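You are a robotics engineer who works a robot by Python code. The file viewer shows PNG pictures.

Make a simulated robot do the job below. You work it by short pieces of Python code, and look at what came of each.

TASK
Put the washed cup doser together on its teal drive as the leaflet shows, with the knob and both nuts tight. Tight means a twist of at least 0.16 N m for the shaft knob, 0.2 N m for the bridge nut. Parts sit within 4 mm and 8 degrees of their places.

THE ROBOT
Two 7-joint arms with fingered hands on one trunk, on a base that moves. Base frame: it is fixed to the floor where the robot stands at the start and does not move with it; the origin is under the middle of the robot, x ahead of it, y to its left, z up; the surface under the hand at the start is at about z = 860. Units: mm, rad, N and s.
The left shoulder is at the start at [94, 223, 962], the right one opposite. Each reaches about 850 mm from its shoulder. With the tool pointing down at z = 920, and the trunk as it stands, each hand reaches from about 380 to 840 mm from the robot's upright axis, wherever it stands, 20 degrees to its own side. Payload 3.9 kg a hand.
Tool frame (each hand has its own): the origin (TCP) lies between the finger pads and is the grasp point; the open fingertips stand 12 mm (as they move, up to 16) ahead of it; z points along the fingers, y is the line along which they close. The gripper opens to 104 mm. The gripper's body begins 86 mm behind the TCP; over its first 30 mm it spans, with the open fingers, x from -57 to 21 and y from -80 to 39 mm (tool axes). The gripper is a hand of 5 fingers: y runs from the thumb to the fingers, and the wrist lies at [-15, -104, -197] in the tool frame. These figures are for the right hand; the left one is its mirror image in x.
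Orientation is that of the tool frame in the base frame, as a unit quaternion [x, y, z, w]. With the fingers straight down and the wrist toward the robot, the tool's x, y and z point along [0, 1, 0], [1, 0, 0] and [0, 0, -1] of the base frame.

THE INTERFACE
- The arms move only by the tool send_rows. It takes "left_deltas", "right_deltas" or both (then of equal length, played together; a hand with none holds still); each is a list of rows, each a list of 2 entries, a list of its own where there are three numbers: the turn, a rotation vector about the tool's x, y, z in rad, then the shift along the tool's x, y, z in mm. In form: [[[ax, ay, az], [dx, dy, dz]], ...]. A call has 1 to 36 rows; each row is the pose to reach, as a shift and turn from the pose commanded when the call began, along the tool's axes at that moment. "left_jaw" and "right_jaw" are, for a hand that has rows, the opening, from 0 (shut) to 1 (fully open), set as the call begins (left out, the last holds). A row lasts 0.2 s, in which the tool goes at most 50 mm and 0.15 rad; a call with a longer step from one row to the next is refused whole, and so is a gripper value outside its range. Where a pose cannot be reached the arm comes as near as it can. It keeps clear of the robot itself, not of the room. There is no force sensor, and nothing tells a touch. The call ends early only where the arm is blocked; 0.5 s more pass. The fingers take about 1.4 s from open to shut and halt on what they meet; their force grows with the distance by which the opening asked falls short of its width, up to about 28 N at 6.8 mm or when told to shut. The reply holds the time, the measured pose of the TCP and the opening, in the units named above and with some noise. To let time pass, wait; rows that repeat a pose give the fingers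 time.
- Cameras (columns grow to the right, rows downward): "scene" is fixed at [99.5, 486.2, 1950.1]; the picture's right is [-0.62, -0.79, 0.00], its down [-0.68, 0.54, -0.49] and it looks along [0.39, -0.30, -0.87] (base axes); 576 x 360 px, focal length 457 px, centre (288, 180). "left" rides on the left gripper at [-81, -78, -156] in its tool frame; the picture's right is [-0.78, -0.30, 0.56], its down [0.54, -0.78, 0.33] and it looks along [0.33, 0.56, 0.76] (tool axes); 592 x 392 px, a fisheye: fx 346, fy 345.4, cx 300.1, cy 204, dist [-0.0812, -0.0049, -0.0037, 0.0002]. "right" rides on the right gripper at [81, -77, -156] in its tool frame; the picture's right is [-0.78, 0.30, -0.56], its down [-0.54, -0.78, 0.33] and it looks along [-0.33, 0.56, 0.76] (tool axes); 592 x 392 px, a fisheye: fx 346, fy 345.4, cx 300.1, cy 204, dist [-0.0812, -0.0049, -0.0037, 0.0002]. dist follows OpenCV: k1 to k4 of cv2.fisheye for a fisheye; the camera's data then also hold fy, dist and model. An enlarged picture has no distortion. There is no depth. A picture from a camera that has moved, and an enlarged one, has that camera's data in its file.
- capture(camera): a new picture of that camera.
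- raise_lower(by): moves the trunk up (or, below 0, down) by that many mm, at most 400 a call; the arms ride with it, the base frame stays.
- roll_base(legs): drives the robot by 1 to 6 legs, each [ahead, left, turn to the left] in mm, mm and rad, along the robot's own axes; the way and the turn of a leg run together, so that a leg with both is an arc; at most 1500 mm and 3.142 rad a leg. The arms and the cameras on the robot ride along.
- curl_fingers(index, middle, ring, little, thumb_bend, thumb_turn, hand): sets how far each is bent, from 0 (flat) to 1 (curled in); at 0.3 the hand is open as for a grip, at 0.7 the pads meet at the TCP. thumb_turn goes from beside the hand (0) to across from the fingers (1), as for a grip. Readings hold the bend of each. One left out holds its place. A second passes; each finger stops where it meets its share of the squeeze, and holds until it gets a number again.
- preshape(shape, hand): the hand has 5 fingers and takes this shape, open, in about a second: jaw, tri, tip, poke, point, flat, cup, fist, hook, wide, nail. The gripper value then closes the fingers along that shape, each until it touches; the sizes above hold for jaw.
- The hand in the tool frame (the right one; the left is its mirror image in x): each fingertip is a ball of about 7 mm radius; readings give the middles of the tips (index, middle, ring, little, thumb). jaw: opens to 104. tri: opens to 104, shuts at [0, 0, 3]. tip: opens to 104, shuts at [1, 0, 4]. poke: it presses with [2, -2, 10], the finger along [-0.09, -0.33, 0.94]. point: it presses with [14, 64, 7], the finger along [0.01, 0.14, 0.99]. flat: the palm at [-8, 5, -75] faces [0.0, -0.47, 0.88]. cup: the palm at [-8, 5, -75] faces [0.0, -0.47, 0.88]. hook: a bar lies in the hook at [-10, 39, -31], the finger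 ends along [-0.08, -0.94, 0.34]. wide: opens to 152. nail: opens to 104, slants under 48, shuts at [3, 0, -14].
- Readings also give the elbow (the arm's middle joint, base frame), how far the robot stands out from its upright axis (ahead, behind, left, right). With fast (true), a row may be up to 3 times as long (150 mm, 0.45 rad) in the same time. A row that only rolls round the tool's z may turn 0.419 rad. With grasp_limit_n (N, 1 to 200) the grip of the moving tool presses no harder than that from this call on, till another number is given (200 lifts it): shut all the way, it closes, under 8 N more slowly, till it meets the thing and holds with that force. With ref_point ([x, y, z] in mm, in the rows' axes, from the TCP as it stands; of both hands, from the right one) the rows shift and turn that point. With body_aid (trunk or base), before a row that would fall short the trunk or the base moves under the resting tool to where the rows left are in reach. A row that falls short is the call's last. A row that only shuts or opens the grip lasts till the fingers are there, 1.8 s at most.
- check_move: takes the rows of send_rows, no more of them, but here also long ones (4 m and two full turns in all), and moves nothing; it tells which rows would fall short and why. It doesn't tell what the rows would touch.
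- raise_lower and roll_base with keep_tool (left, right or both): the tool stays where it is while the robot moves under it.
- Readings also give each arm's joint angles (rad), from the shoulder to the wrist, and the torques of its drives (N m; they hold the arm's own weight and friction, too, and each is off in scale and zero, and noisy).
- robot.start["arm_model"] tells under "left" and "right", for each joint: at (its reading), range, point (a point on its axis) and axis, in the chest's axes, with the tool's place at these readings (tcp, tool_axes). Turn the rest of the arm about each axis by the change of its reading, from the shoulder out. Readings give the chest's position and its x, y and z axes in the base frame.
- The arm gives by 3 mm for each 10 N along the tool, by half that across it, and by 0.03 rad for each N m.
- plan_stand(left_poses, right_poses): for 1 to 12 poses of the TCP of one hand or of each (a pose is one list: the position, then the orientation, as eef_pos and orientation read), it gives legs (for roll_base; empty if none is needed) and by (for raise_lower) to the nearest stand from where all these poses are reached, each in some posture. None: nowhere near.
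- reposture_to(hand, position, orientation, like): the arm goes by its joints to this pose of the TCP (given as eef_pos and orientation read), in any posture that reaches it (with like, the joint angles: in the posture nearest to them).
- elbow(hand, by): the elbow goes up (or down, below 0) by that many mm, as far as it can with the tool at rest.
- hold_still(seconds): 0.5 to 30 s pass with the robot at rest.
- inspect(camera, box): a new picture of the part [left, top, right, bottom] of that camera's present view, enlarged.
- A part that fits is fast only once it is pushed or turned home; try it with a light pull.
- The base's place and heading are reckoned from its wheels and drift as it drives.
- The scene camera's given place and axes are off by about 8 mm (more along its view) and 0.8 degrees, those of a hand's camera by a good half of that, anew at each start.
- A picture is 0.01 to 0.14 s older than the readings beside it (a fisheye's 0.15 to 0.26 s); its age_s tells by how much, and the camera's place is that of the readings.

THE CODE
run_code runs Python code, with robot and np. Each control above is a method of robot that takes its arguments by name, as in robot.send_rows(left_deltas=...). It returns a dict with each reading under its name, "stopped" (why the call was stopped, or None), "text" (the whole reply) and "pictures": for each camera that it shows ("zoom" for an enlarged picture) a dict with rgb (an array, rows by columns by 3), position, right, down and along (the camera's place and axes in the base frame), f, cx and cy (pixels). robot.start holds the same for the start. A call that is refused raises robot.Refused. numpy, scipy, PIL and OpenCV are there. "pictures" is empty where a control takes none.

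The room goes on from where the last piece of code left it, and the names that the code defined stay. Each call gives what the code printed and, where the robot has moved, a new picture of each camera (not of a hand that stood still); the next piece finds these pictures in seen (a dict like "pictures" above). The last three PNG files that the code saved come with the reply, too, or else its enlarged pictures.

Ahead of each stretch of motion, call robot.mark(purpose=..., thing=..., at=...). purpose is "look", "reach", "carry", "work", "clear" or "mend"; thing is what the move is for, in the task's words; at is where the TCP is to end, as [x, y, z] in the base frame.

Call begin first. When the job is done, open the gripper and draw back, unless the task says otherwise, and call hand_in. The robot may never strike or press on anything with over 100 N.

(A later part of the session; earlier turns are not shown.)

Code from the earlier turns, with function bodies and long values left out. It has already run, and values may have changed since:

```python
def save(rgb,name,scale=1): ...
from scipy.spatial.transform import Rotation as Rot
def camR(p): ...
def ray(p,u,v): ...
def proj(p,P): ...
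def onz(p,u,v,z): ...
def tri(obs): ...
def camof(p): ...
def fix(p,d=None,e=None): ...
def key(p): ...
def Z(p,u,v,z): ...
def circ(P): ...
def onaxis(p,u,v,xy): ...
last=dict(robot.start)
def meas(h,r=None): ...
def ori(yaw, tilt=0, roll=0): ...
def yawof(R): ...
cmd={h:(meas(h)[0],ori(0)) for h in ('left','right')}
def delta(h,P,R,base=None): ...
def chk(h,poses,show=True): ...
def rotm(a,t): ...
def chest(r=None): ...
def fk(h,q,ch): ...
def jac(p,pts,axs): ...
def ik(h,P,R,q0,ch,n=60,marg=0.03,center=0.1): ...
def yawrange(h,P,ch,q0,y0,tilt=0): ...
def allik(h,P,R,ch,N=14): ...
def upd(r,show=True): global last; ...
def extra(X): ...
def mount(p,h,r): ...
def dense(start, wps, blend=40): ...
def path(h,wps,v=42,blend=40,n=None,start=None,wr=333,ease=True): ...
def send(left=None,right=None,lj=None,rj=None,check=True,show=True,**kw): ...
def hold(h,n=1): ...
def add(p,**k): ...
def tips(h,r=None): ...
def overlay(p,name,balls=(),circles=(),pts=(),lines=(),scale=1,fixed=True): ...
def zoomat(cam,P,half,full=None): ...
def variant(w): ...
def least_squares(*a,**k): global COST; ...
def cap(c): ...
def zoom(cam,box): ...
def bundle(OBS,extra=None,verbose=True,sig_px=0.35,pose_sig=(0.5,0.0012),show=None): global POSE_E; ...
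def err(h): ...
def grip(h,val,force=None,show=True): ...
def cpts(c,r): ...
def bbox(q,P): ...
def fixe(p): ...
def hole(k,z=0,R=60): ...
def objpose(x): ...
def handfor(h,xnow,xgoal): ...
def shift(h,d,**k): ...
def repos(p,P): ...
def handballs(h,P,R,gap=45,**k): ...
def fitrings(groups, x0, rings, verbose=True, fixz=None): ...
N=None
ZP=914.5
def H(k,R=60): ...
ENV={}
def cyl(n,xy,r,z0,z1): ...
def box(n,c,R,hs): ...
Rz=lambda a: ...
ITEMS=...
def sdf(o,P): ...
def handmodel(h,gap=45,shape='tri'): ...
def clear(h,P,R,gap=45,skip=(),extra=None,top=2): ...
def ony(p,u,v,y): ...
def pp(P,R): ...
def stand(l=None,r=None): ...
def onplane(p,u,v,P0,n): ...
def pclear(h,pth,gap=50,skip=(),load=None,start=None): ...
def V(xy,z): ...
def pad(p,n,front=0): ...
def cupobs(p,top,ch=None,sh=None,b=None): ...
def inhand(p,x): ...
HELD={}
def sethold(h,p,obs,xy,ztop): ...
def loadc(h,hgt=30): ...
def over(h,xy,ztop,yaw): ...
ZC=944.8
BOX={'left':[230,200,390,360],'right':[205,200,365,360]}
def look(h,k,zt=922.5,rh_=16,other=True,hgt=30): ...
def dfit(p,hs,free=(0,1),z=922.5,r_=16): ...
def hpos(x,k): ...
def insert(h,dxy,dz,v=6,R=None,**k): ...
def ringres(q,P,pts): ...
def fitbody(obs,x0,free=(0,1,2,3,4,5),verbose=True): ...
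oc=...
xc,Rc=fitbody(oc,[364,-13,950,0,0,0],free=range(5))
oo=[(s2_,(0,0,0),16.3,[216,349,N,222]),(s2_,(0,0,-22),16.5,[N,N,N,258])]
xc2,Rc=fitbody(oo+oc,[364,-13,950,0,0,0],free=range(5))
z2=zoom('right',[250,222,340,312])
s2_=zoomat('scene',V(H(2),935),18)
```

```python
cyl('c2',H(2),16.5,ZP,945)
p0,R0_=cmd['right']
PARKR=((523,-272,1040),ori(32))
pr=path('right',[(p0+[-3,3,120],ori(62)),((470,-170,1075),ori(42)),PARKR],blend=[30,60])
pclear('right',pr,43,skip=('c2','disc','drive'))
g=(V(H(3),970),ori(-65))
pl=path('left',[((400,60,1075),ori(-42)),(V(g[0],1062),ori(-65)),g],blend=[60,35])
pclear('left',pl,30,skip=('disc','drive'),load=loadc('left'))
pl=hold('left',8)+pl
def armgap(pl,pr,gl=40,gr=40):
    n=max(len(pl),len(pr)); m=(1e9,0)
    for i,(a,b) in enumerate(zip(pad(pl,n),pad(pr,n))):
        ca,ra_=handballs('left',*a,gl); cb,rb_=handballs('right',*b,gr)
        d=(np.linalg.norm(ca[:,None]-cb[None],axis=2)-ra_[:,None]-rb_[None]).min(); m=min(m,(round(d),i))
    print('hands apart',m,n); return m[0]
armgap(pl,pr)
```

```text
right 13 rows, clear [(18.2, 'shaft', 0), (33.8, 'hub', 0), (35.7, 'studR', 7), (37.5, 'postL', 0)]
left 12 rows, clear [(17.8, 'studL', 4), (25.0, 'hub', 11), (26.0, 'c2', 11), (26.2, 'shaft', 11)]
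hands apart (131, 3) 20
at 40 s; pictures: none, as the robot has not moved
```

```python
pl=pl[4:]; assert armgap(pl,pr)>50
robot.mark(purpose='carry',thing='grey cup',at=g[0].tolist())
r=send(pl,pr,lj=0,grasp_limit_n=5)
print(r['left_fingertips'])
ZB={'left':[262,228,362,328],'right':[240,215,340,315]}
z2=zoom('left',[255,215,395,355]); o2=zoomat('right',V(H(3),945),30)
```

```text
hands apart (131, 3) 16
clock 44.7 stopped None base [-3.3, 0.7, -0.0] chest [59.1, -1.6, 973.1]
left [361.4 -74.9 972.6] err [ 0.62 -1.82  2.6 ] [ 0.    0.   -0.04] gap 19.7 q [ 2.32  0.35 -1.28  2.02 -1.39  1.25 -2.47]
right [ 520.  -274.3 1038.8] err [-3.  -2.3 -1.2] [0.11 0.2  0.1 ] gap 45.5 q [ 2.2   1.   -1.09  1.66 -1.41  1.66 -2.95]
[[-7.5, 11.3, 3.3], [9.2, 18.0, 4.0], [26.1, -4.9, -65.1], [36.2, -5.9, -69.3], [0.6, -18.9, 2.6]]
at 45 s; pictures: scene, right, left, 207_zoom.png, 209_zoom.png
```

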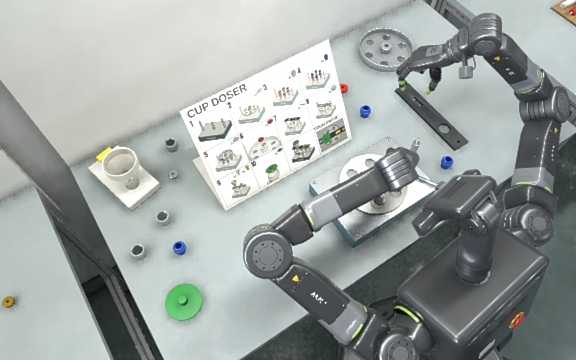

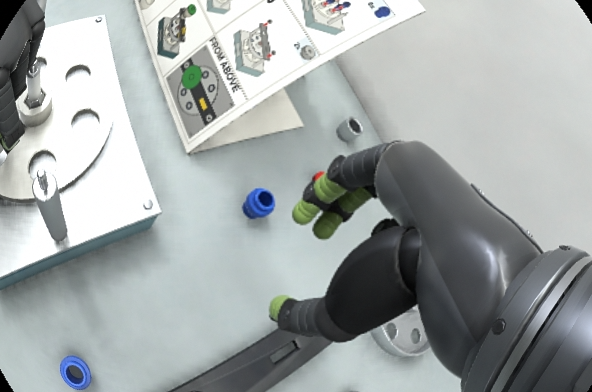

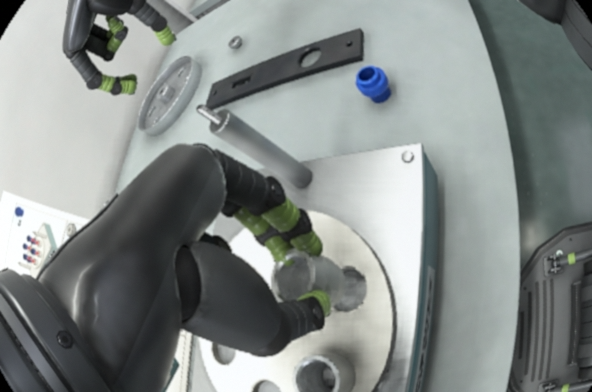

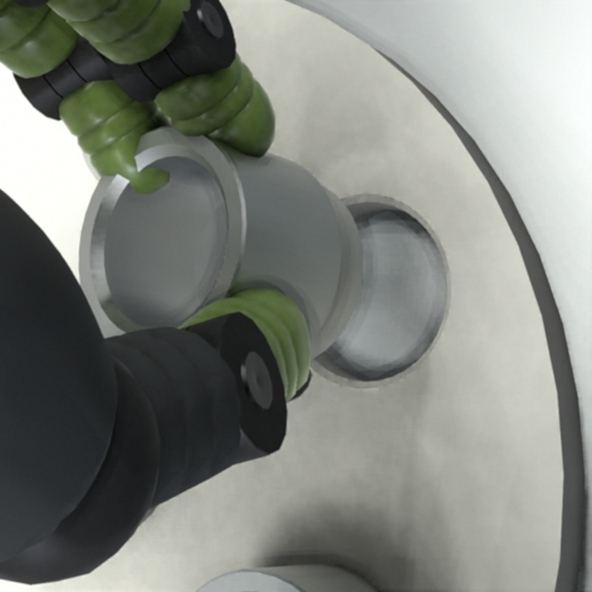

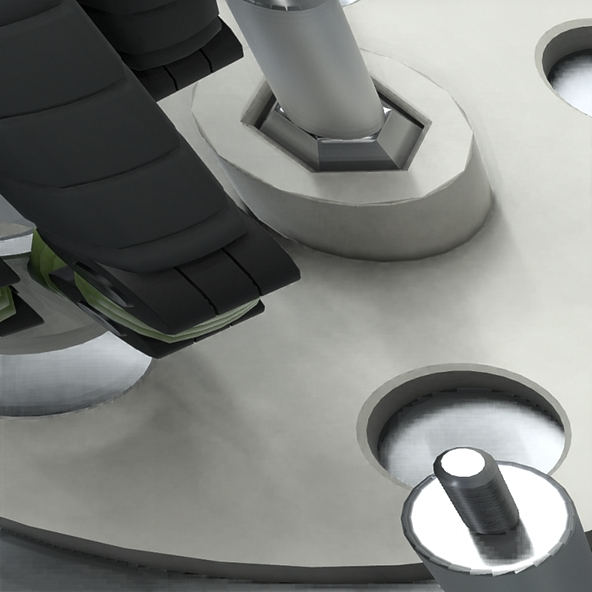

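```python
xh,_=fitbody([(z2,(0,0,0),16,[(451,285),(372,194),(365,388),(420,220),(425,355)])],[*H(3),922.5,0,0,0],free=(0,1)); print(H(3))
xh3,_=fitbody([(z2,(0,0,0),16,[(451,285),(372,194),(365,388),(420,220),(425,355)])],[*H(3),922.5,0,0,0],free=(0,1,2))
oc=[(z2,(0,0,-0.5),16.5,[(246,230),(232,165),(232,280)]),(z2,(0,0,0),16.3,[(79,262),(100,185),(170,127),(100,310)]),(z2,(0,0,0),13.8,[(90,262),(228,220),(175,143),(203,300)]),(z2,(0,0,-22),16.5,[(343,255),(328,190),(325,320)]),(z2,(0,0,-29),14.5,[(362,262),(350,210),(335,340)])]
xc,Rc=fitbody(oc,[361,-74,976,0,0,0],free=range(5)); print('bottom',xc[:3]+Rc.apply([0,0,-30]),inhand(z2,xc))
overlay(z2,'a.png',lines=[xc[:3]+Rc.apply(cpts((0,0,zz),rr_)) for zz,rr_ in [(0,16.5),(0,13.8),(-22,16.5),(-30,14.5)]])
overlay(o2,'b.png',lines=[xc[:3]+Rc.apply(cpts((0,0,zz),rr_)) for zz,rr_ in [(0,16.5),(-22,16.5),(-30,14.5)]],circles=[(V(H(k),922.5),16) for k in (3,4,5)])
```

```text
fit [359.74 -71.6  922.5    0.     0.     0.  ] res [[2, 1, 1, -2, -1]]
[360.78 -73.08]
fit [359.01 -71.37 924.35   0.     0.     0.  ] res [[2, 1, 0, -2, -1]]
fit [366.6  -72.59 973.85   1.67  11.06   0.  ] res [[2, -1, -1], [2, 0, -1, -9], [2, 1, -1, -1], [0, 1, -2], [0, 1, 1]]
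bottom [360.85 -71.72 944.42] (array([ 6.39,  0.18, -2.41]), array([ 0.16,  0.1 , -0.98]))
at 45 s; pictures: a.png, b.png
```

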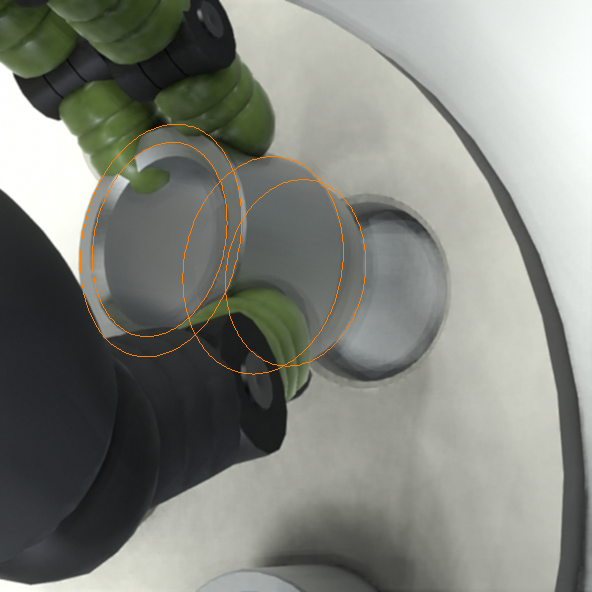

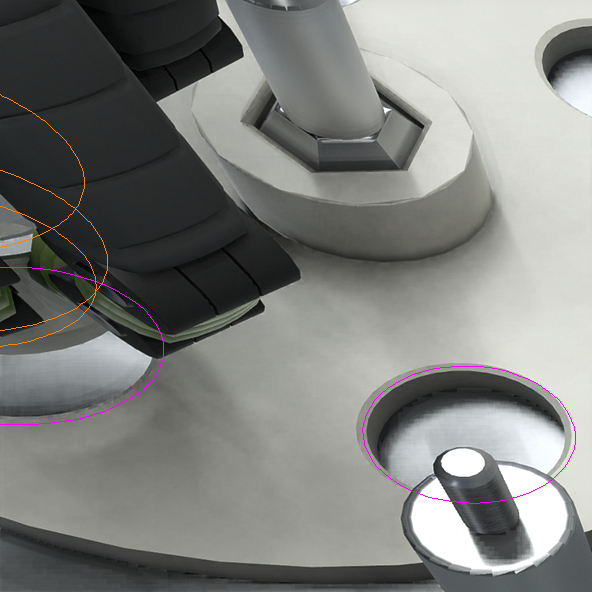

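```python
w=handfor('left',xc,[359.5,-71.5,955,0,0,0])
robot.mark(purpose='carry',thing='grey cup',at=w[0].tolist())
pl=path('left',[w],v=25); pclear('left',pl,25,skip=('disc','drive'))
r=send(pl)
z2=zoom('left',[262,225,362,325]); print(r['left_fingertips'])
```

```text
left 5 rows, clear [(20.9, 'c2', 4), (23.4, 'shaft', 2), (33.2, 'hub', 2)]
clock 45.9 stopped None base [-3.3, 0.7, -0.0] chest [59.3, -2.2, 971.9]
left [353.5 -73.1 952. ] err [-1.03 -0.98  1.88] [ 0.06  0.35 -0.17] gap 19.7 q [ 2.37  0.38 -1.33  2.2  -1.6   1.19 -2.32]
right [ 519.6 -274.6 1039.1] err [-3.4 -2.6 -0.9] [0.11 0.2  0.26] gap 45.5 q [ 2.21  1.   -1.09  1.66 -1.41  1.67 -2.95]
[[-7.5, 11.3, 3.3], [9.2, 18.0, 4.0], [26.1, -4.9, -65.1], [36.2, -5.9, -69.3], [0.6, -18.9, 2.6]]
at 46 s; pictures: scene, left, 213_zoom.png
```

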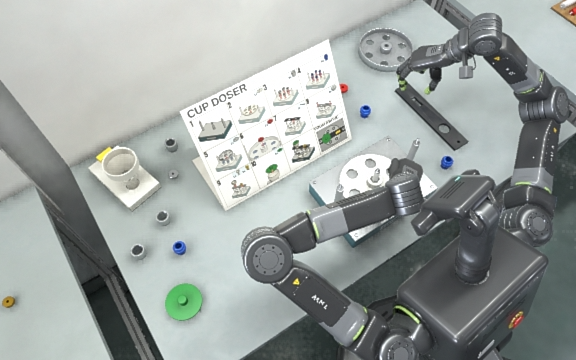

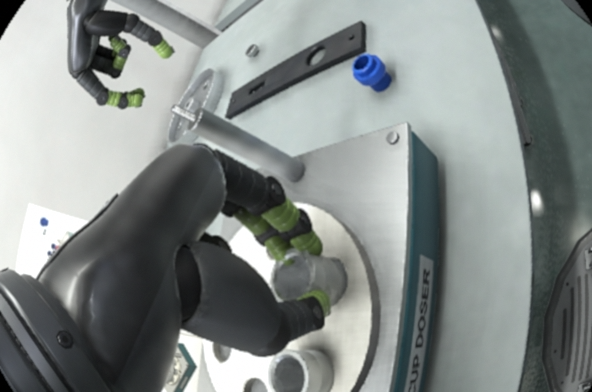

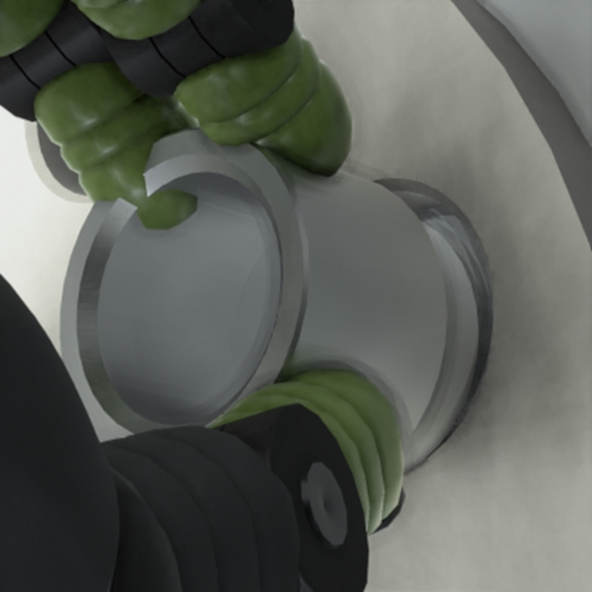

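```python
hp=[(493,305),(375,181),(410,178),(460,208),(484,255),(478,385),(450,437),(412,468)]
xh,_=fitbody([(z2,(0,0,0),16,hp)],[*H(3),922.5,0,0,0],free=(0,1))
xh3,_=fitbody([(z2,(0,0,0),16,hp)],[*H(3),922.5,0,0,0],free=(0,1,2))
oc=[(z2,(0,0,-0.5),16.5,[(310,270),(292,190),(290,355)]),(z2,(0,0,0),16.3,[(60,330),(90,210),(190,130),(92,420)]),(z2,(0,0,0),13.8,[(77,320),(283,260),(200,154),(255,365)]),(z2,(0,0,-22),16.5,[(448,305),(425,225),(430,400),(380,185)]),(z2,(0,0,-29),14.5,[(478,315),(460,250),(450,425),(415,460)])]
xc,Rc=fitbody(oc,[360,-72,955,0,0,0],free=range(5)); print('bottom',xc[:3]+Rc.apply([0,0,-30]),inhand(z2,xc))
```

```text
fit [361.01 -73.6  922.5    0.     0.     0.  ] res [[-1, 1, 3, 1, -1, -1, 2, 4]]
fit [358.01 -72.57 926.57   0.     0.     0.  ] res [[0, -2, 1, 1, -1, -1, 1, 0]]
fit [358.56 -70.96 955.46   0.19  -1.17   0.  ] res [[3, -1, -1], [2, 2, -1, -6], [1, 2, -2, -2], [-1, -1, -1, -2], [4, 6, 2, -1]]
bottom [359.17 -70.86 925.47] (array([ 6.23,  0.33, -2.93]), array([ 0.14,  0.1 , -0.99]))
at 46 s; pictures: none, as the robot has not moved
```

```python
def insert(h,dxy,dz,v=3,**k):
    p0,R=cmd[h]; w1=(p0+[dxy[0],dxy[1],0],R); w2=(p0+[dxy[0],dxy[1],-dz],R)
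    robot.mark(purpose='carry',thing=k.pop('thing','grey cup'),at=w2[0].tolist())
    return send(**{h:[w1]+path(h,[w2],v=v,start=w1,ease=False)},**k)
r=insert('left',(0.4,-2.0),6.5)
z2=zoom('left',[262,225,362,325]); print(z2['given']-z2['position'],z2['tcp'])
```

```text
clock 47.2 stopped None base [-3.3, 0.7, -0.0] chest [59.5, -2.0, 971.8]
left [354.2 -74.  944.2] err [-0.73  0.12  0.58] [-0.08 -0.04 -0.17] gap 19.6 q [ 2.36  0.37 -1.34  2.22 -1.63  1.18 -2.3 ]
right [ 520.  -274.4 1038.8] err [-3.  -2.4 -1.2] [0.11 0.2  0.26] gap 45.5 q [ 2.21  1.   -1.09  1.66 -1.41  1.67 -2.95]
[ 0.15 -0.47 -0.45] [354.42 -74.7  943.52]
at 47 s; pictures: scene, left, 217_zoom.png
```

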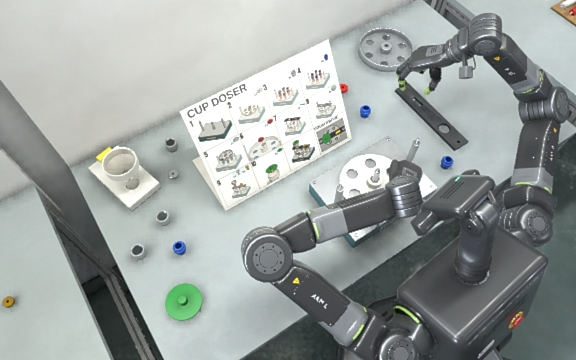

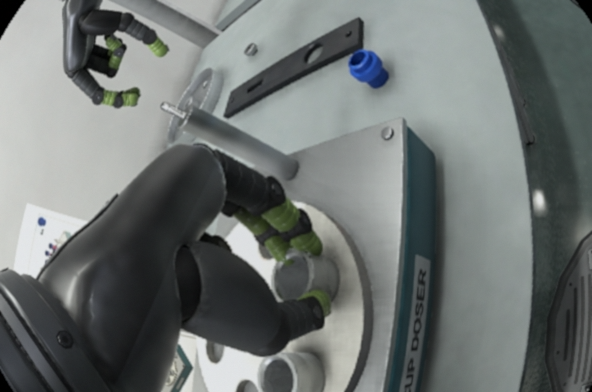

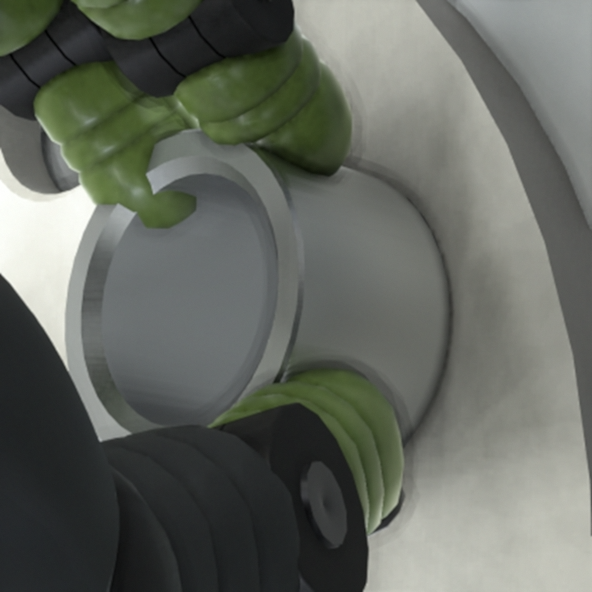

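```python
robot.mark(purpose='clear',thing='grey cup',at=cmd['left'][0].tolist())
r=grip('left',0.44); print(r['left_fingertips'])
z2=zoom('left',[240,200,380,340])
```

```text
clock 48.7 stopped None base [-3.3, 0.7, -0.0] chest [59.5, -1.9, 971.8]
left [354.5 -74.3 944.2] err [-0.43 -0.18  0.58] [-0.08 -0.04 -0.17] gap 45.2 q [ 2.36  0.37 -1.34  2.22 -1.63  1.18 -2.3 ]
right [ 520.  -274.3 1038.7] err [-3.  -2.3 -1.3] [0.11 0.2  0.26] gap 45.5 q [ 2.21  1.   -1.09  1.66 -1.41  1.67 -2.95]
[[-8.8, 29.1, 3.7], [8.8, 29.5, 2.9], [24.9, -6.9, -56.2], [34.6, -8.1, -61.9], [2.1, -31.4, 3.4]]
at 49 s; pictures: scene, left, 220_zoom.png
```

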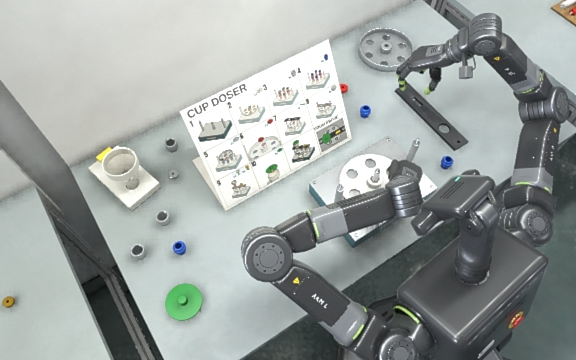

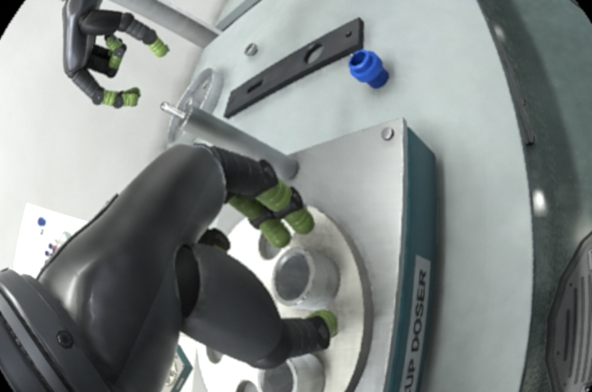

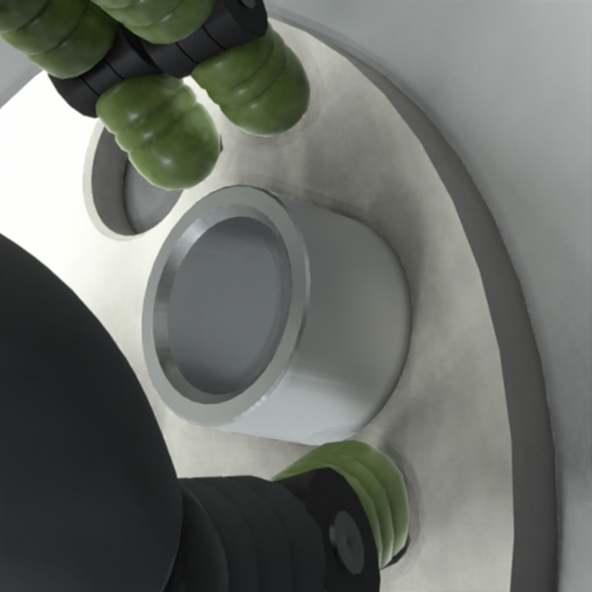

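```python
cyl('c3',H(3),16.5,ZP,945)
p0,R0_=cmd['left']; cC=ITEMS['cupC']
pl=path('left',[(p0+[0,0,115],R0_),((400,40,1080),ori(-35)),((600,380,1010),ori(8)),(V(cC,950),ori(10)),(V(cC,885),ori(10))],blend=[30,50,90,30])
assert pclear('left',pl,50,skip=('cupC','c3','c2','disc','drive','table'))>10
robot.mark(purpose='reach',thing='grey cup',at=[*cC,885])
r=send(pl,lj=0.49)
def prelook(h,xy,zt=891,r_=16.5):
    z=zoom(h,BOX[h]); overlay(z,'a.png',circles=[(V(xy,zt),r_),(V(z['tcp'],zt),r_,(0,255,255))]); print(z['tcp']); return z
lz=prelook('left',cC)
```

```text
left 23 rows, clear [(23.7, 'shaft', 0), (36.9, 'studL', 8), (37.0, 'b1', 22), (39.2, 'hub', 0)]
clock 54.4 stopped None base [-3.3, 0.7, -0.0] chest [56.8, 0.2, 974.1]
left [686.6 428.8 886.3] err [-1.62  0.39  1.3 ] [-0.16 -0.01 -0.02] gap 50.2 q [ 2.1   0.97 -1.54  1.22 -1.8   1.23 -2.69]
right [ 520.8 -273.1 1039.1] err [-2.2 -1.1 -0.9] [0.01 0.26 0.26] gap 45.5 q [ 2.2   1.   -1.09  1.66 -1.41  1.66 -2.95]
[686.59 427.86 885.23]
at 54 s; pictures: scene, left, a.png
```

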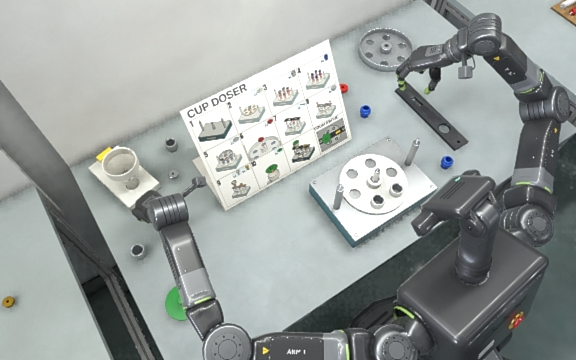

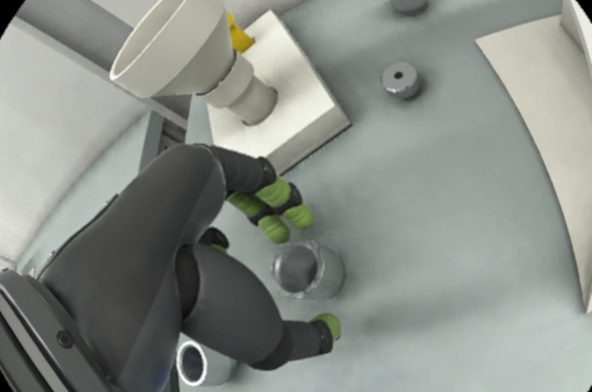

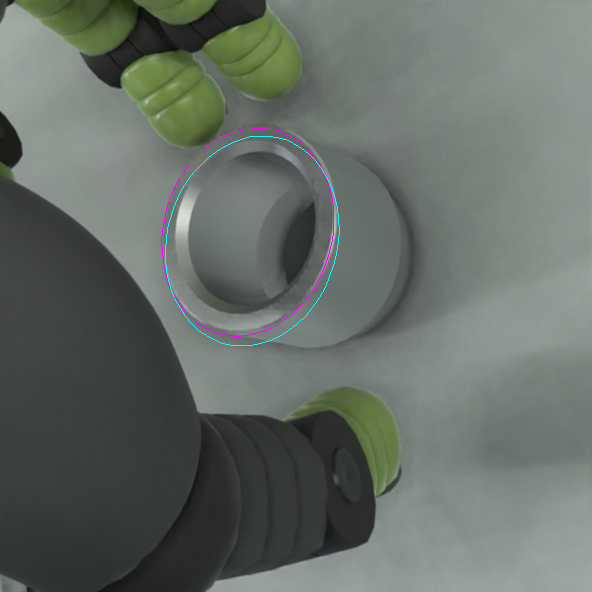

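```python
L7=cap('left'); l15=zoom('left',[105,0,365,180]); l16=zoom('left',[355,0,455,110])
w=(cmd['left'][0]+cmd['left'][1].apply([0,3,0]),cmd['left'][1])
r=send([w,w,w,w],lj=0.26,grasp_limit_n=8); print(r['left_fingertips'])
lz=zoom('left',[262,225,362,325])
```

```text
clock 55.6 stopped None base [-3.3, 0.7, -0.0] chest [56.9, 0.3, 974.1]
left [691.  427.4 884.5] err [-0.17 -1.53 -0.5 ] [-0.16 -0.01 -0.02] gap 31.5 q [ 2.1   0.95 -1.54  1.2  -1.79  1.23 -2.7 ]
right [ 520.9 -273.1 1039.1] err [-2.1 -1.1 -0.9] [0.01 0.26 0.26] gap 45.5 q [ 2.2   1.   -1.09  1.66 -1.41  1.66 -2.95]
[[-9.0, 21.3, 3.9], [8.9, 21.2, 2.3], [24.9, -7.3, -56.4], [35.5, -7.9, -62.4], [-0.5, -21.9, 0.8]]
at 56 s; pictures: scene, left, 227_zoom.png, 228_zoom.png, 231_zoom.png
```

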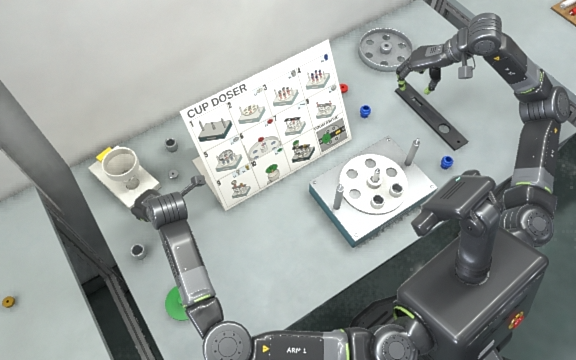

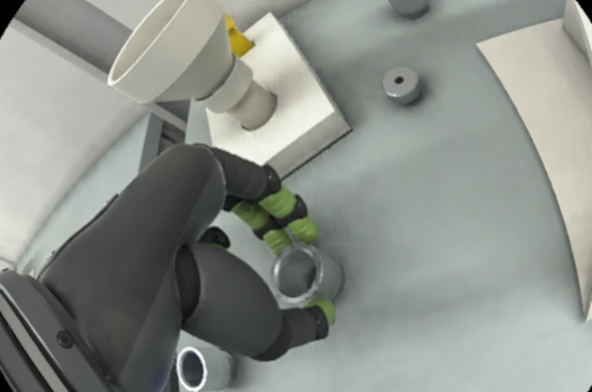

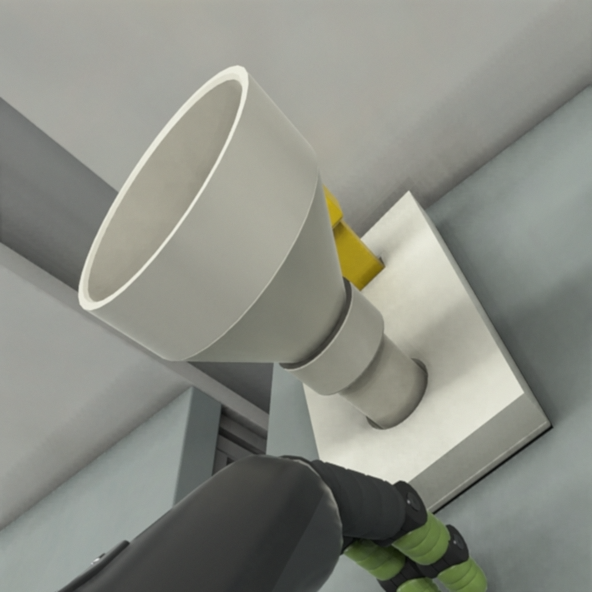

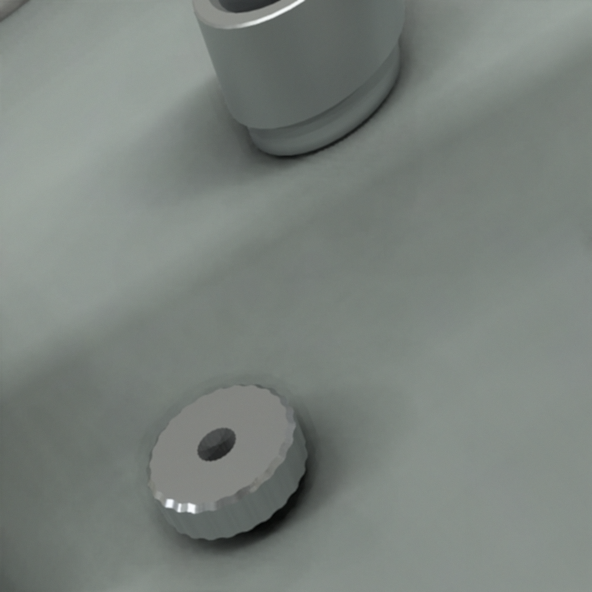

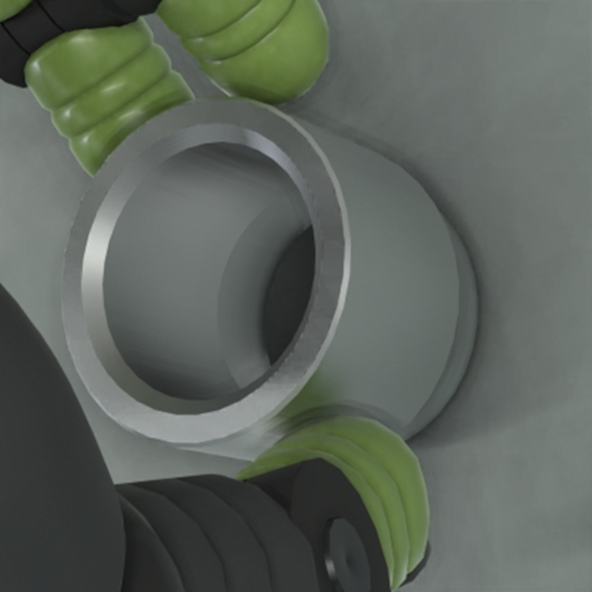

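```python
def cupo(p,top,ch,sh,b=None):
    o=[(p,(0,0,-0.3),16.45,top),(p,(0,0,0),13.8,ch),(p,(0,0,-22),16.5,sh)]
    if b: o.append((p,(0,0,-29),14.5,b))
    return o
oc=cupo(lz,[(62,300),(90,180),(215,98),(351,240),(320,135),(170,447),(300,400)],[(82,290),(225,124),(325,250),(180,415)],[(458,300),(425,185),(425,405)],[(479,310),(465,250),(445,405)])
xc,Rc=fitbody(oc,[*cC,891,0,0,0],free=range(5)); print(inhand(lz,xc)); HELD['left']=inhand(lz,xc)
ENV.pop('cupC')
print([(y,clear('left',V(H(4),940),ori(y),45,skip=('disc','drive'))[0]) for y in range(-80,1,10)])
def overo(h,xy,ztop,yaw):
    # hand pose that puts the held part upright with its top centre at (xy,ztop)
    R=ori(yaw); a=R.apply(HELD[h][1]); ax=np.cross(a,[0,0,1.]); R=Rot.from_rotvec(ax/max(np.linalg.norm(ax),1e-9)*np.arcsin(np.linalg.norm(ax)))*R
    return V(xy,ztop)-R.apply(HELD[h][0]),R
g=overo('left',H(4),ZC+12,-58)
pl=path('left',[(cmd['left'][0]+[0,0,60],cmd['left'][1]),((540,330,1040),ori(0)),((440,60,1068),ori(-35)),(V(g[0],1064),g[1]),g],blend=[25,80,60,35],v=44)
pclear('left',pl,30,skip=('disc','drive','table'),load=loadc('left'))
```

```text
fit [690.29 427.44 891.57   0.13  -0.53   0.  ] res [[0, 2, -2, -1, 7, 0, 3], [0, -1, 0, -3], [-5, 1, -2], [3, -1, 2]]
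(array([ 0.43, -0.86, -7.44]), array([-0.  , -0.01, -1.  ]))
[(-80, (0.2, 'postR')), (-70, (2.7, 'postR')), (-60, (7.2, 'postR')), (-50, (5.0, 'c3')), (-40, (3.0, 'c3')), (-30, (3.0, 'c3')), (-20, (5.0, 'c3')), (-10, (8.6, 'c3')), (0, (4.5, 'shaft'))]
left 22 rows, clear [(8.8, 'postR', 20), (14.5, 'studR', 21), (14.7, 'studL', 13), (16.6, 'c3', 21)]
at 56 s; pictures: none, as the robot has not moved
```

```python
g=overo('left',H(4),ZC+12,-55)
pl=path('left',[(cmd['left'][0]+[0,0,60],cmd['left'][1]),((540,330,1040),ori(0)),((440,60,1072),ori(-35)),(V(g[0],1068),g[1]),g],blend=[25,80,60,35],v=44)
pclear('left',pl,30,skip=('disc','drive','table'),load=loadc('left'))
robot.mark(purpose='carry',thing='grey cup',at=g[0].tolist())
r=send(pl+[g]); print(r['left_fingertips'])
ZB={'left':[262,225,372,335],'right':[232,215,342,325]}
def look(h,k,zt=922.5,rh_=16.15,rings=((0,16.5),(-22,16.5),(-29,14.5))):
    z=zoom(h,ZB[h]); top=z['tcp']+z['Rt'].apply(HELD[h][0]); ax=z['Rt'].apply(HELD[h][1])
    save(z['rgb'],'a.png')
    overlay(z,'b.png',circles=[(top+ax*d,r_,(0,255,255)) for d,r_ in rings]+[(V(H(k),zt),rh_)])
    print('held top',top,'hole',H(k),'diff',top[:2]-H(k),'given-pos',z['given']-z['position']); return z,top
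z,top=look('left',4)
```

```text
left 22 rows, clear [(10.2, 'postR', 20), (15.8, 'studR', 21), (16.0, 'c3', 21), (17.8, 'studL', 13)]
clock 61.3 stopped None base [-3.3, 0.7, -0.0] chest [58.6, -1.0, 973.6]
left [ 409.7 -107.4  951.5] err [-0.39  0.87  2.15] [0.26 0.   0.17] gap 28.9 q [ 2.32  0.25 -1.39  1.88 -1.5   1.24 -2.35]
right [ 519.4 -272.4 1039.7] err [-3.6 -0.4 -0.3] [0.11 0.2  0.26] gap 45.5 q [ 2.22  1.01 -1.12  1.66 -1.4   1.65 -2.95]
[[-9.0, 19.0, 2.5], [7.9, 21.2, 2.8], [24.5, -4.2, -66.1], [37.2, -5.8, -70.8], [-0.6, -20.8, 3.2]]
held top [ 409.09 -107.11  958.1 ] hole [ 410.01 -107.38] diff [-0.92  0.27] given-pos [-0.37 -0.36 -0.57]
at 61 s; pictures: scene, left, a.png, b.png
```

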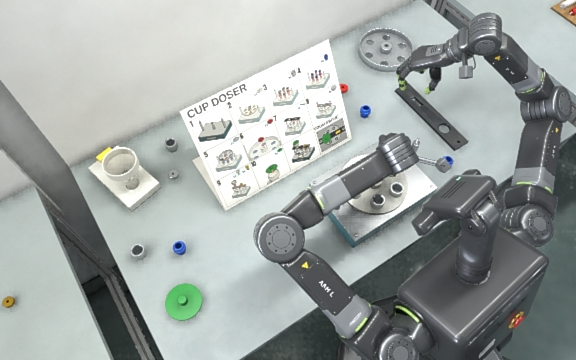

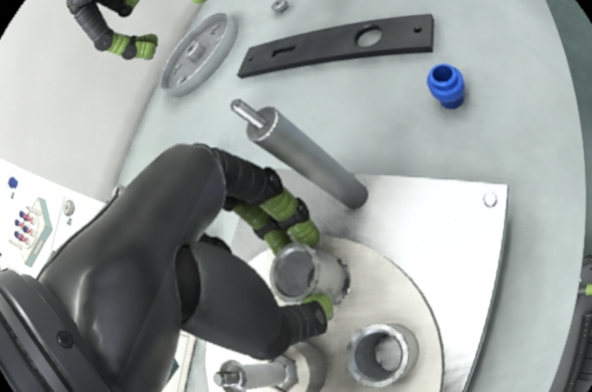

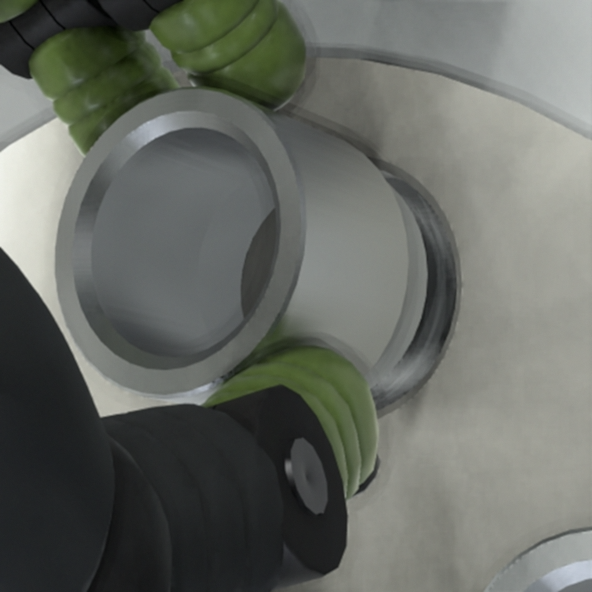

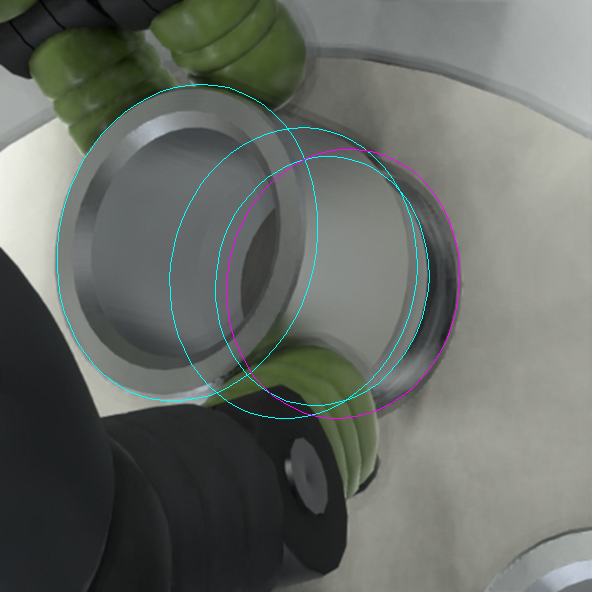

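```python
def align(h,z,top,k,oc,hp,zt=922.5,rh_=16.15,hgt=30):
    xh,_=fitbody([(z,(0,0,0),rh_,hp)],[*H(k),zt,0,0,0],free=(0,1))
    xc,Rc=fitbody(oc,[*top,0,0,0],free=range(5)); b=xc[:3]+Rc.apply([0,0,-hgt])
    print('bottom',b,'hole',xh[:2],'corr',xh[:2]-b[:2],'expected top z',top[2].round(1)); return xc,xh,b
oc=cupo(z,[(55,260),(85,155),(195,87),(306,215),(280,125),(160,396),(265,340)],[(73,255),(200,111),(283,220),(170,369)],[(409,265),(390,185),(385,350)],[(428,270),(412,210),(395,365)])
xc,xh,b=align('left',z,top,4,oc,[(462,280),(385,161),(440,207),(450,335),(420,388),(380,415)])
```

```text
fit [ 409.76 -106.77  922.5     0.      0.      0.  ] res [[1, 0, 0, -2, 1, 0]]
fit [ 410.76 -107.29  957.28    1.39    2.53    0.  ] res [[1, 2, -2, 0, 3, 0, 0], [-1, -2, 1, 0], [-2, -1, -2], [3, 2, 1]]
bottom [ 409.43 -106.56  927.32] hole [ 409.76 -106.77] corr [ 0.33 -0.21] expected top z 958.1
at 61 s; pictures: none, as the robot has not moved
```

```python
def putin(h,xc,xy,ztop1,ztop2,thing='grey cup',v=3.5,**k):
    w1=handfor(h,xc,[*xy,ztop1,0,0,xc[5]]); w2=handfor(h,xc,[*xy,ztop2,0,0,xc[5]])
    robot.mark(purpose='carry',thing=thing,at=w2[0].tolist())
    return send(**{h:[w1]+path(h,[w2],v=v,start=w1,ease=False)},**k)
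r=putin('left',xc,xh[:2],955.5,945.5)
z=zoom('left',ZB['left'])
```

```text
clock 62.5 stopped None base [-3.3, 0.7, -0.0] chest [58.4, -0.9, 973.1]
left [ 410.  -106.3  938.8] err [0.55 1.64 1.23] [0.12 0.13 0.16] gap 25.7 q [ 2.32  0.27 -1.43  1.95 -1.58  1.18 -2.29]
right [ 519.3 -272.2 1039.8] err [-3.7 -0.2 -0.2] [0.11 0.2  0.26] gap 45.5 q [ 2.22  1.01 -1.12  1.66 -1.4   1.65 -2.95]
at 63 s; pictures: scene, left, 239_zoom.png
```

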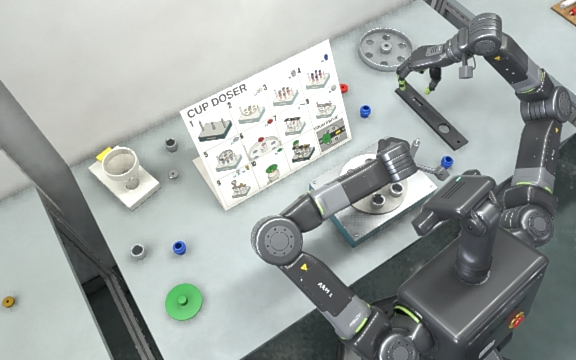

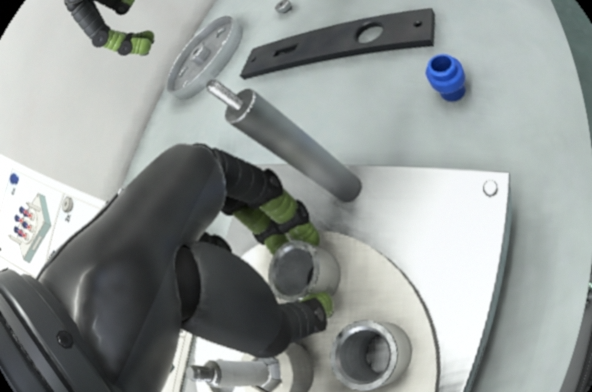

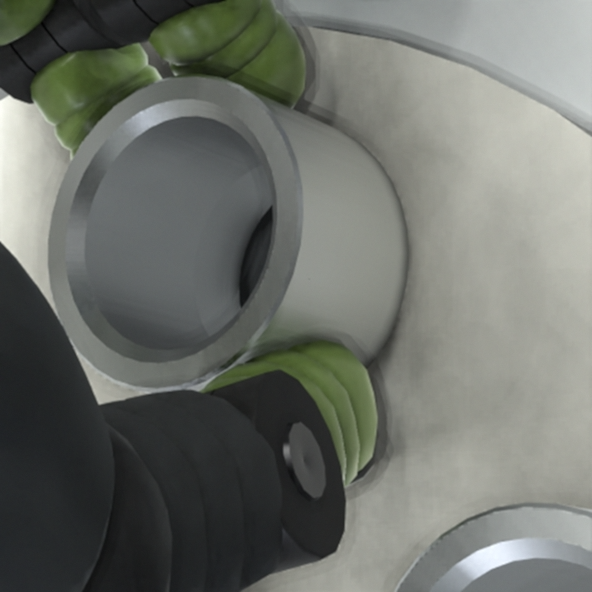

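```python
cyl('c4',H(4),16.5,ZP,945)
def aim(xy,z,yaw,dy=2.0): R=ori(yaw); return V(xy,z)+R.apply([0,dy,0]),R
p0,R0_=cmd['left']; cD=ITEMS['cupD']; g=aim(cD,885.5,20,3)
pl=hold('left',2)+path('left',[(p0+[0,0,130],R0_),((440,70,1078),ori(-30)),((570,440,1010),ori(15)),(V(g[0],950),g[1]),g],blend=[30,50,90,30],v=45)
assert pclear('left',pl,47,skip=('cupD','c4','disc','drive','table'))>3
robot.mark(purpose='reach',thing='grey cup',at=g[0].tolist())
r=send(pl,lj=0.45)
lz=prelook('left',cD)
```

```text
left 25 rows, clear [(4.1, 'c3', 0), (8.7, 'postR', 0), (14.0, 'hub', 0), (14.7, 'studR', 3)]
clock 69.6 stopped None base [-3.3, 0.7, -0.0] chest [59.7, 0.6, 972.9]
left [649.9 523.6 885.7] err [ 0.85 -0.97  0.2 ] [-0.09  0.07 -0.05] gap 47.3 q [ 2.15  1.11 -1.58  1.19 -1.81  1.25 -2.7 ]
right [ 519.6 -271.2 1039.3] err [-3.4  0.8 -0.7] [0.01 0.26 0.26] gap 45.5 q [ 2.23  1.01 -1.11  1.65 -1.4   1.66 -2.95]
[649.39 523.76 885.43]
at 70 s; pictures: scene, left, a.png
```

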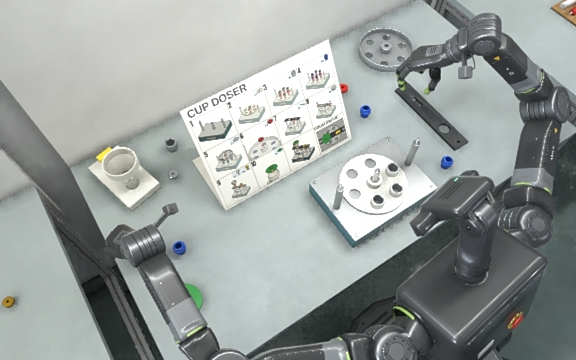

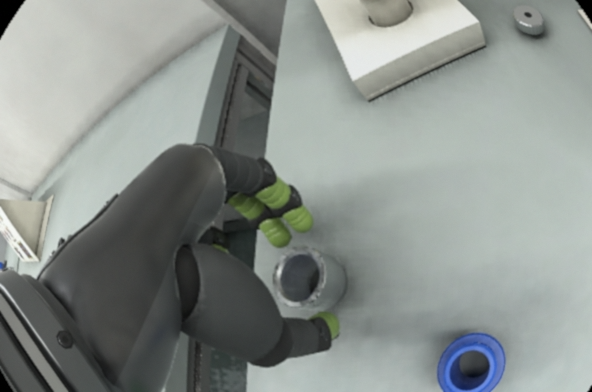

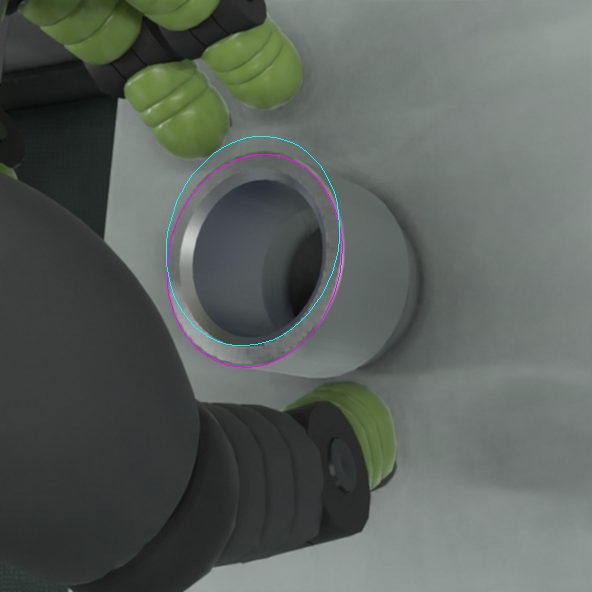

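```python
w=(cmd['left'][0]+cmd['left'][1].apply([0,-1.2,0]),cmd['left'][1])
r=send([w,w,w,w],lj=0.265,grasp_limit_n=8,show=False); print(r['left_finger_gap'],r['left_fingertips'])
ENV.pop('cupD')
HELD['left']=(np.array([0.8,-0.9,-6.0]),np.array([0,0,-1.]))
print([(y,clear('left',V(H(5),940),ori(y),47,skip=('disc','drive'))[0]) for y in range(-80,11,10)])
lz=zoom('left',ZB['left']); top=lz['tcp']+lz['Rt'].apply(HELD['left'][0]); overlay(lz,'a.png',circles=[(top+[0,0,d],r_,(0,255,255)) for d,r_ in ((0,16.5),(-22,16.5),(-29,14.5))]); print(top)
```

```text
26.9 [[-7.9, 20.8, 3.7], [9.2, 20.7, 3.9], [25.0, -7.0, -56.1], [35.7, -7.8, -61.1], [0.1, -22.1, 2.9]]
[(-80, (16.9, 'hub')), (-70, (11.5, 'hub')), (-60, (6.7, 'hub')), (-50, (3.0, 'hub')), (-40, (0.8, 'hub')), (-30, (0.8, 'hub')), (-20, (2.9, 'hub')), (-10, (6.6, 'hub')), (0, (8.2, 'c4')), (10, (4.3, 'c4'))]
[646.11 524.12 891.93]
at 71 s; pictures: scene, left, a.png
```

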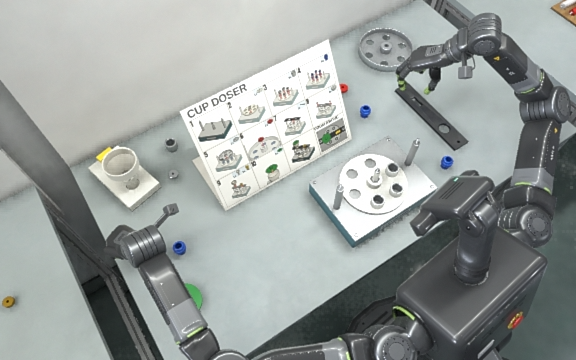

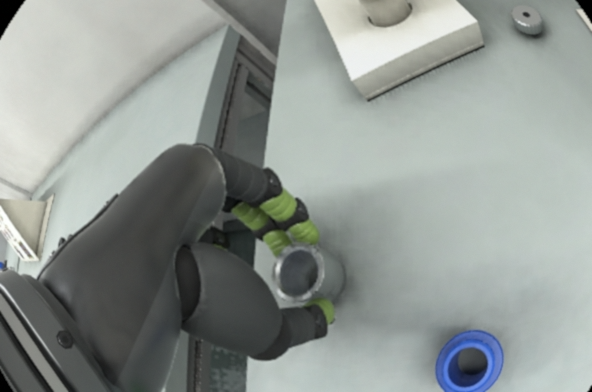

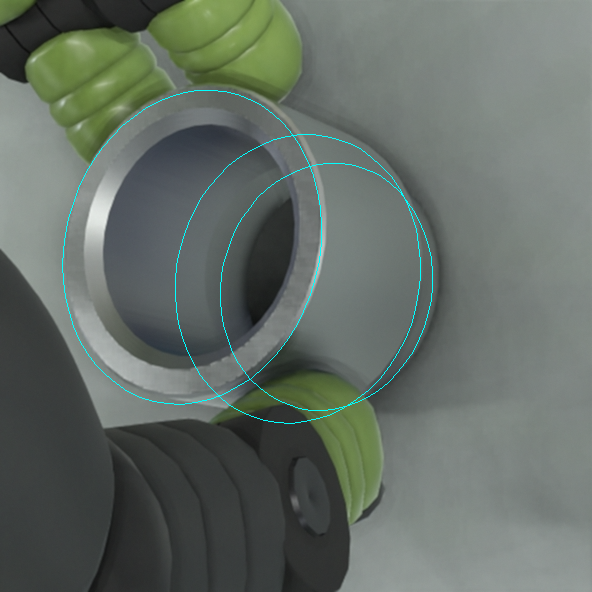

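```python
HELD['left']=(np.array([0.6,-0.5,-6.3]),np.array([0,0,-1.]))
g=overo('left',H(5),ZC+11.5,-62)
pl=path('left',[(cmd['left'][0]+[0,0,70],cmd['left'][1]),((530,400,1030),ori(8)),((465,70,1072),ori(-35)),(V(g[0],1060),g[1]),g],blend=[25,80,60,35],v=45)
assert pclear('left',pl,30,skip=('disc','drive','table'),load=loadc('left'))>5
robot.mark(purpose='carry',thing='grey cup',at=g[0].tolist())
r=send(pl+[g]); print(r['left_fingertips'])
z,top=look('left',5)
```

```text
left 22 rows, clear [(15.7, 'shaft', 21), (15.9, 'hub', 21), (27.0, 'c4', 21), (32.4, 'studL', 14)]
clock 76.5 stopped None base [-3.3, 0.7, -0.0] chest [59.0, -1.2, 973.8]
left [464.6 -81.2 950.8] err [0.57 1.43 0.8 ] [0.   0.   0.02] gap 27.8 q [ 2.23  0.33 -1.39  1.76 -1.45  1.2  -2.69]
right [ 519.2 -273.5 1038.4] err [-3.8 -1.5 -1.6] [0.11 0.2  0.26] gap 45.5 q [ 2.22  1.01 -1.12  1.66 -1.4   1.65 -2.95]
[[-9.4, 21.9, 3.7], [7.5, 19.6, 4.4], [24.3, -6.2, -56.1], [35.5, -8.1, -64.1], [0.1, -22.1, 2.9]]
held top [464.66 -81.22 956.66] hole [464.33 -81.9 ] diff [0.33 0.69] given-pos [-0.16 -0.48 -0.29]
at 77 s; pictures: scene, left, a.png, b.png
```

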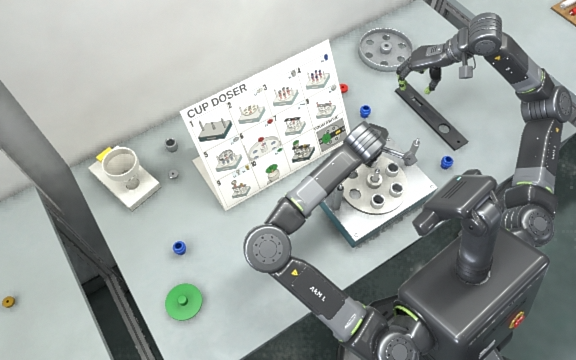

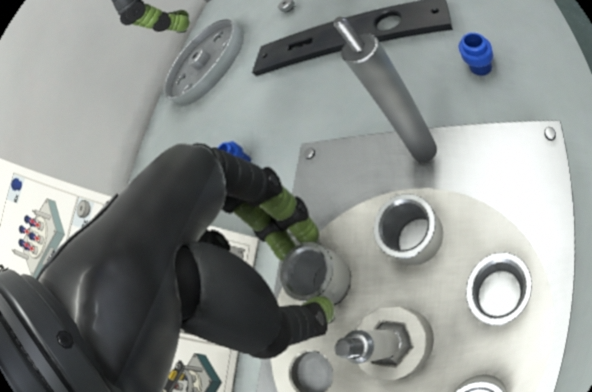

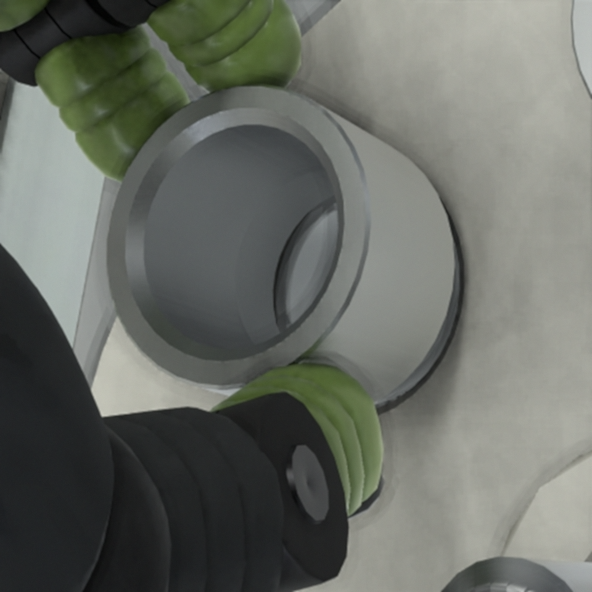

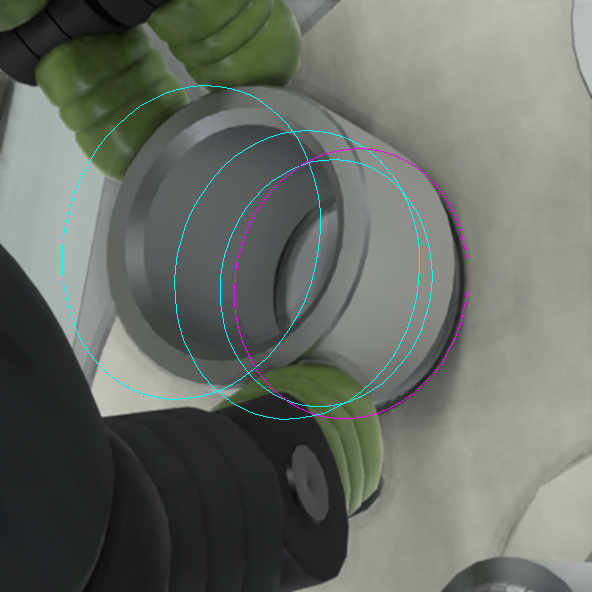

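```python
oc=cupo(z,[(107,250),(135,160),(245,86),(370,220),(335,120),(215,387),(325,335)],[(125,250),(250,109),(345,215),(222,361)],[(455,260),(425,175),(430,345),(385,395)])+[(z,(0,0,-30),12.4,[(274,290),(300,225),(282,335)])]
xc,xh,b=align('left',z,top,5,oc,[(466,285),(448,215),(445,355),(382,412)]); print(inhand(z,xc))
```

```text
fit [464.73 -81.56 922.5    0.     0.     0.  ] res [[2, -2, 0, -1]]
fit [463.18 -83.08 950.22   2.47  -0.96   0.  ] res [[2, 1, 0, 2, 2, 0, 0], [2, -1, 1, 0], [-1, -1, -4, -1], [-2, -4, -2]]
bottom [463.68 -81.79 920.25] hole [464.73 -81.56] corr [1.05 0.23] expected top z 956.7
(array([-1.59,  0.46,  0.14]), array([-0.03,  0.03, -1.  ]))
at 77 s; pictures: none, as the robot has not moved
```

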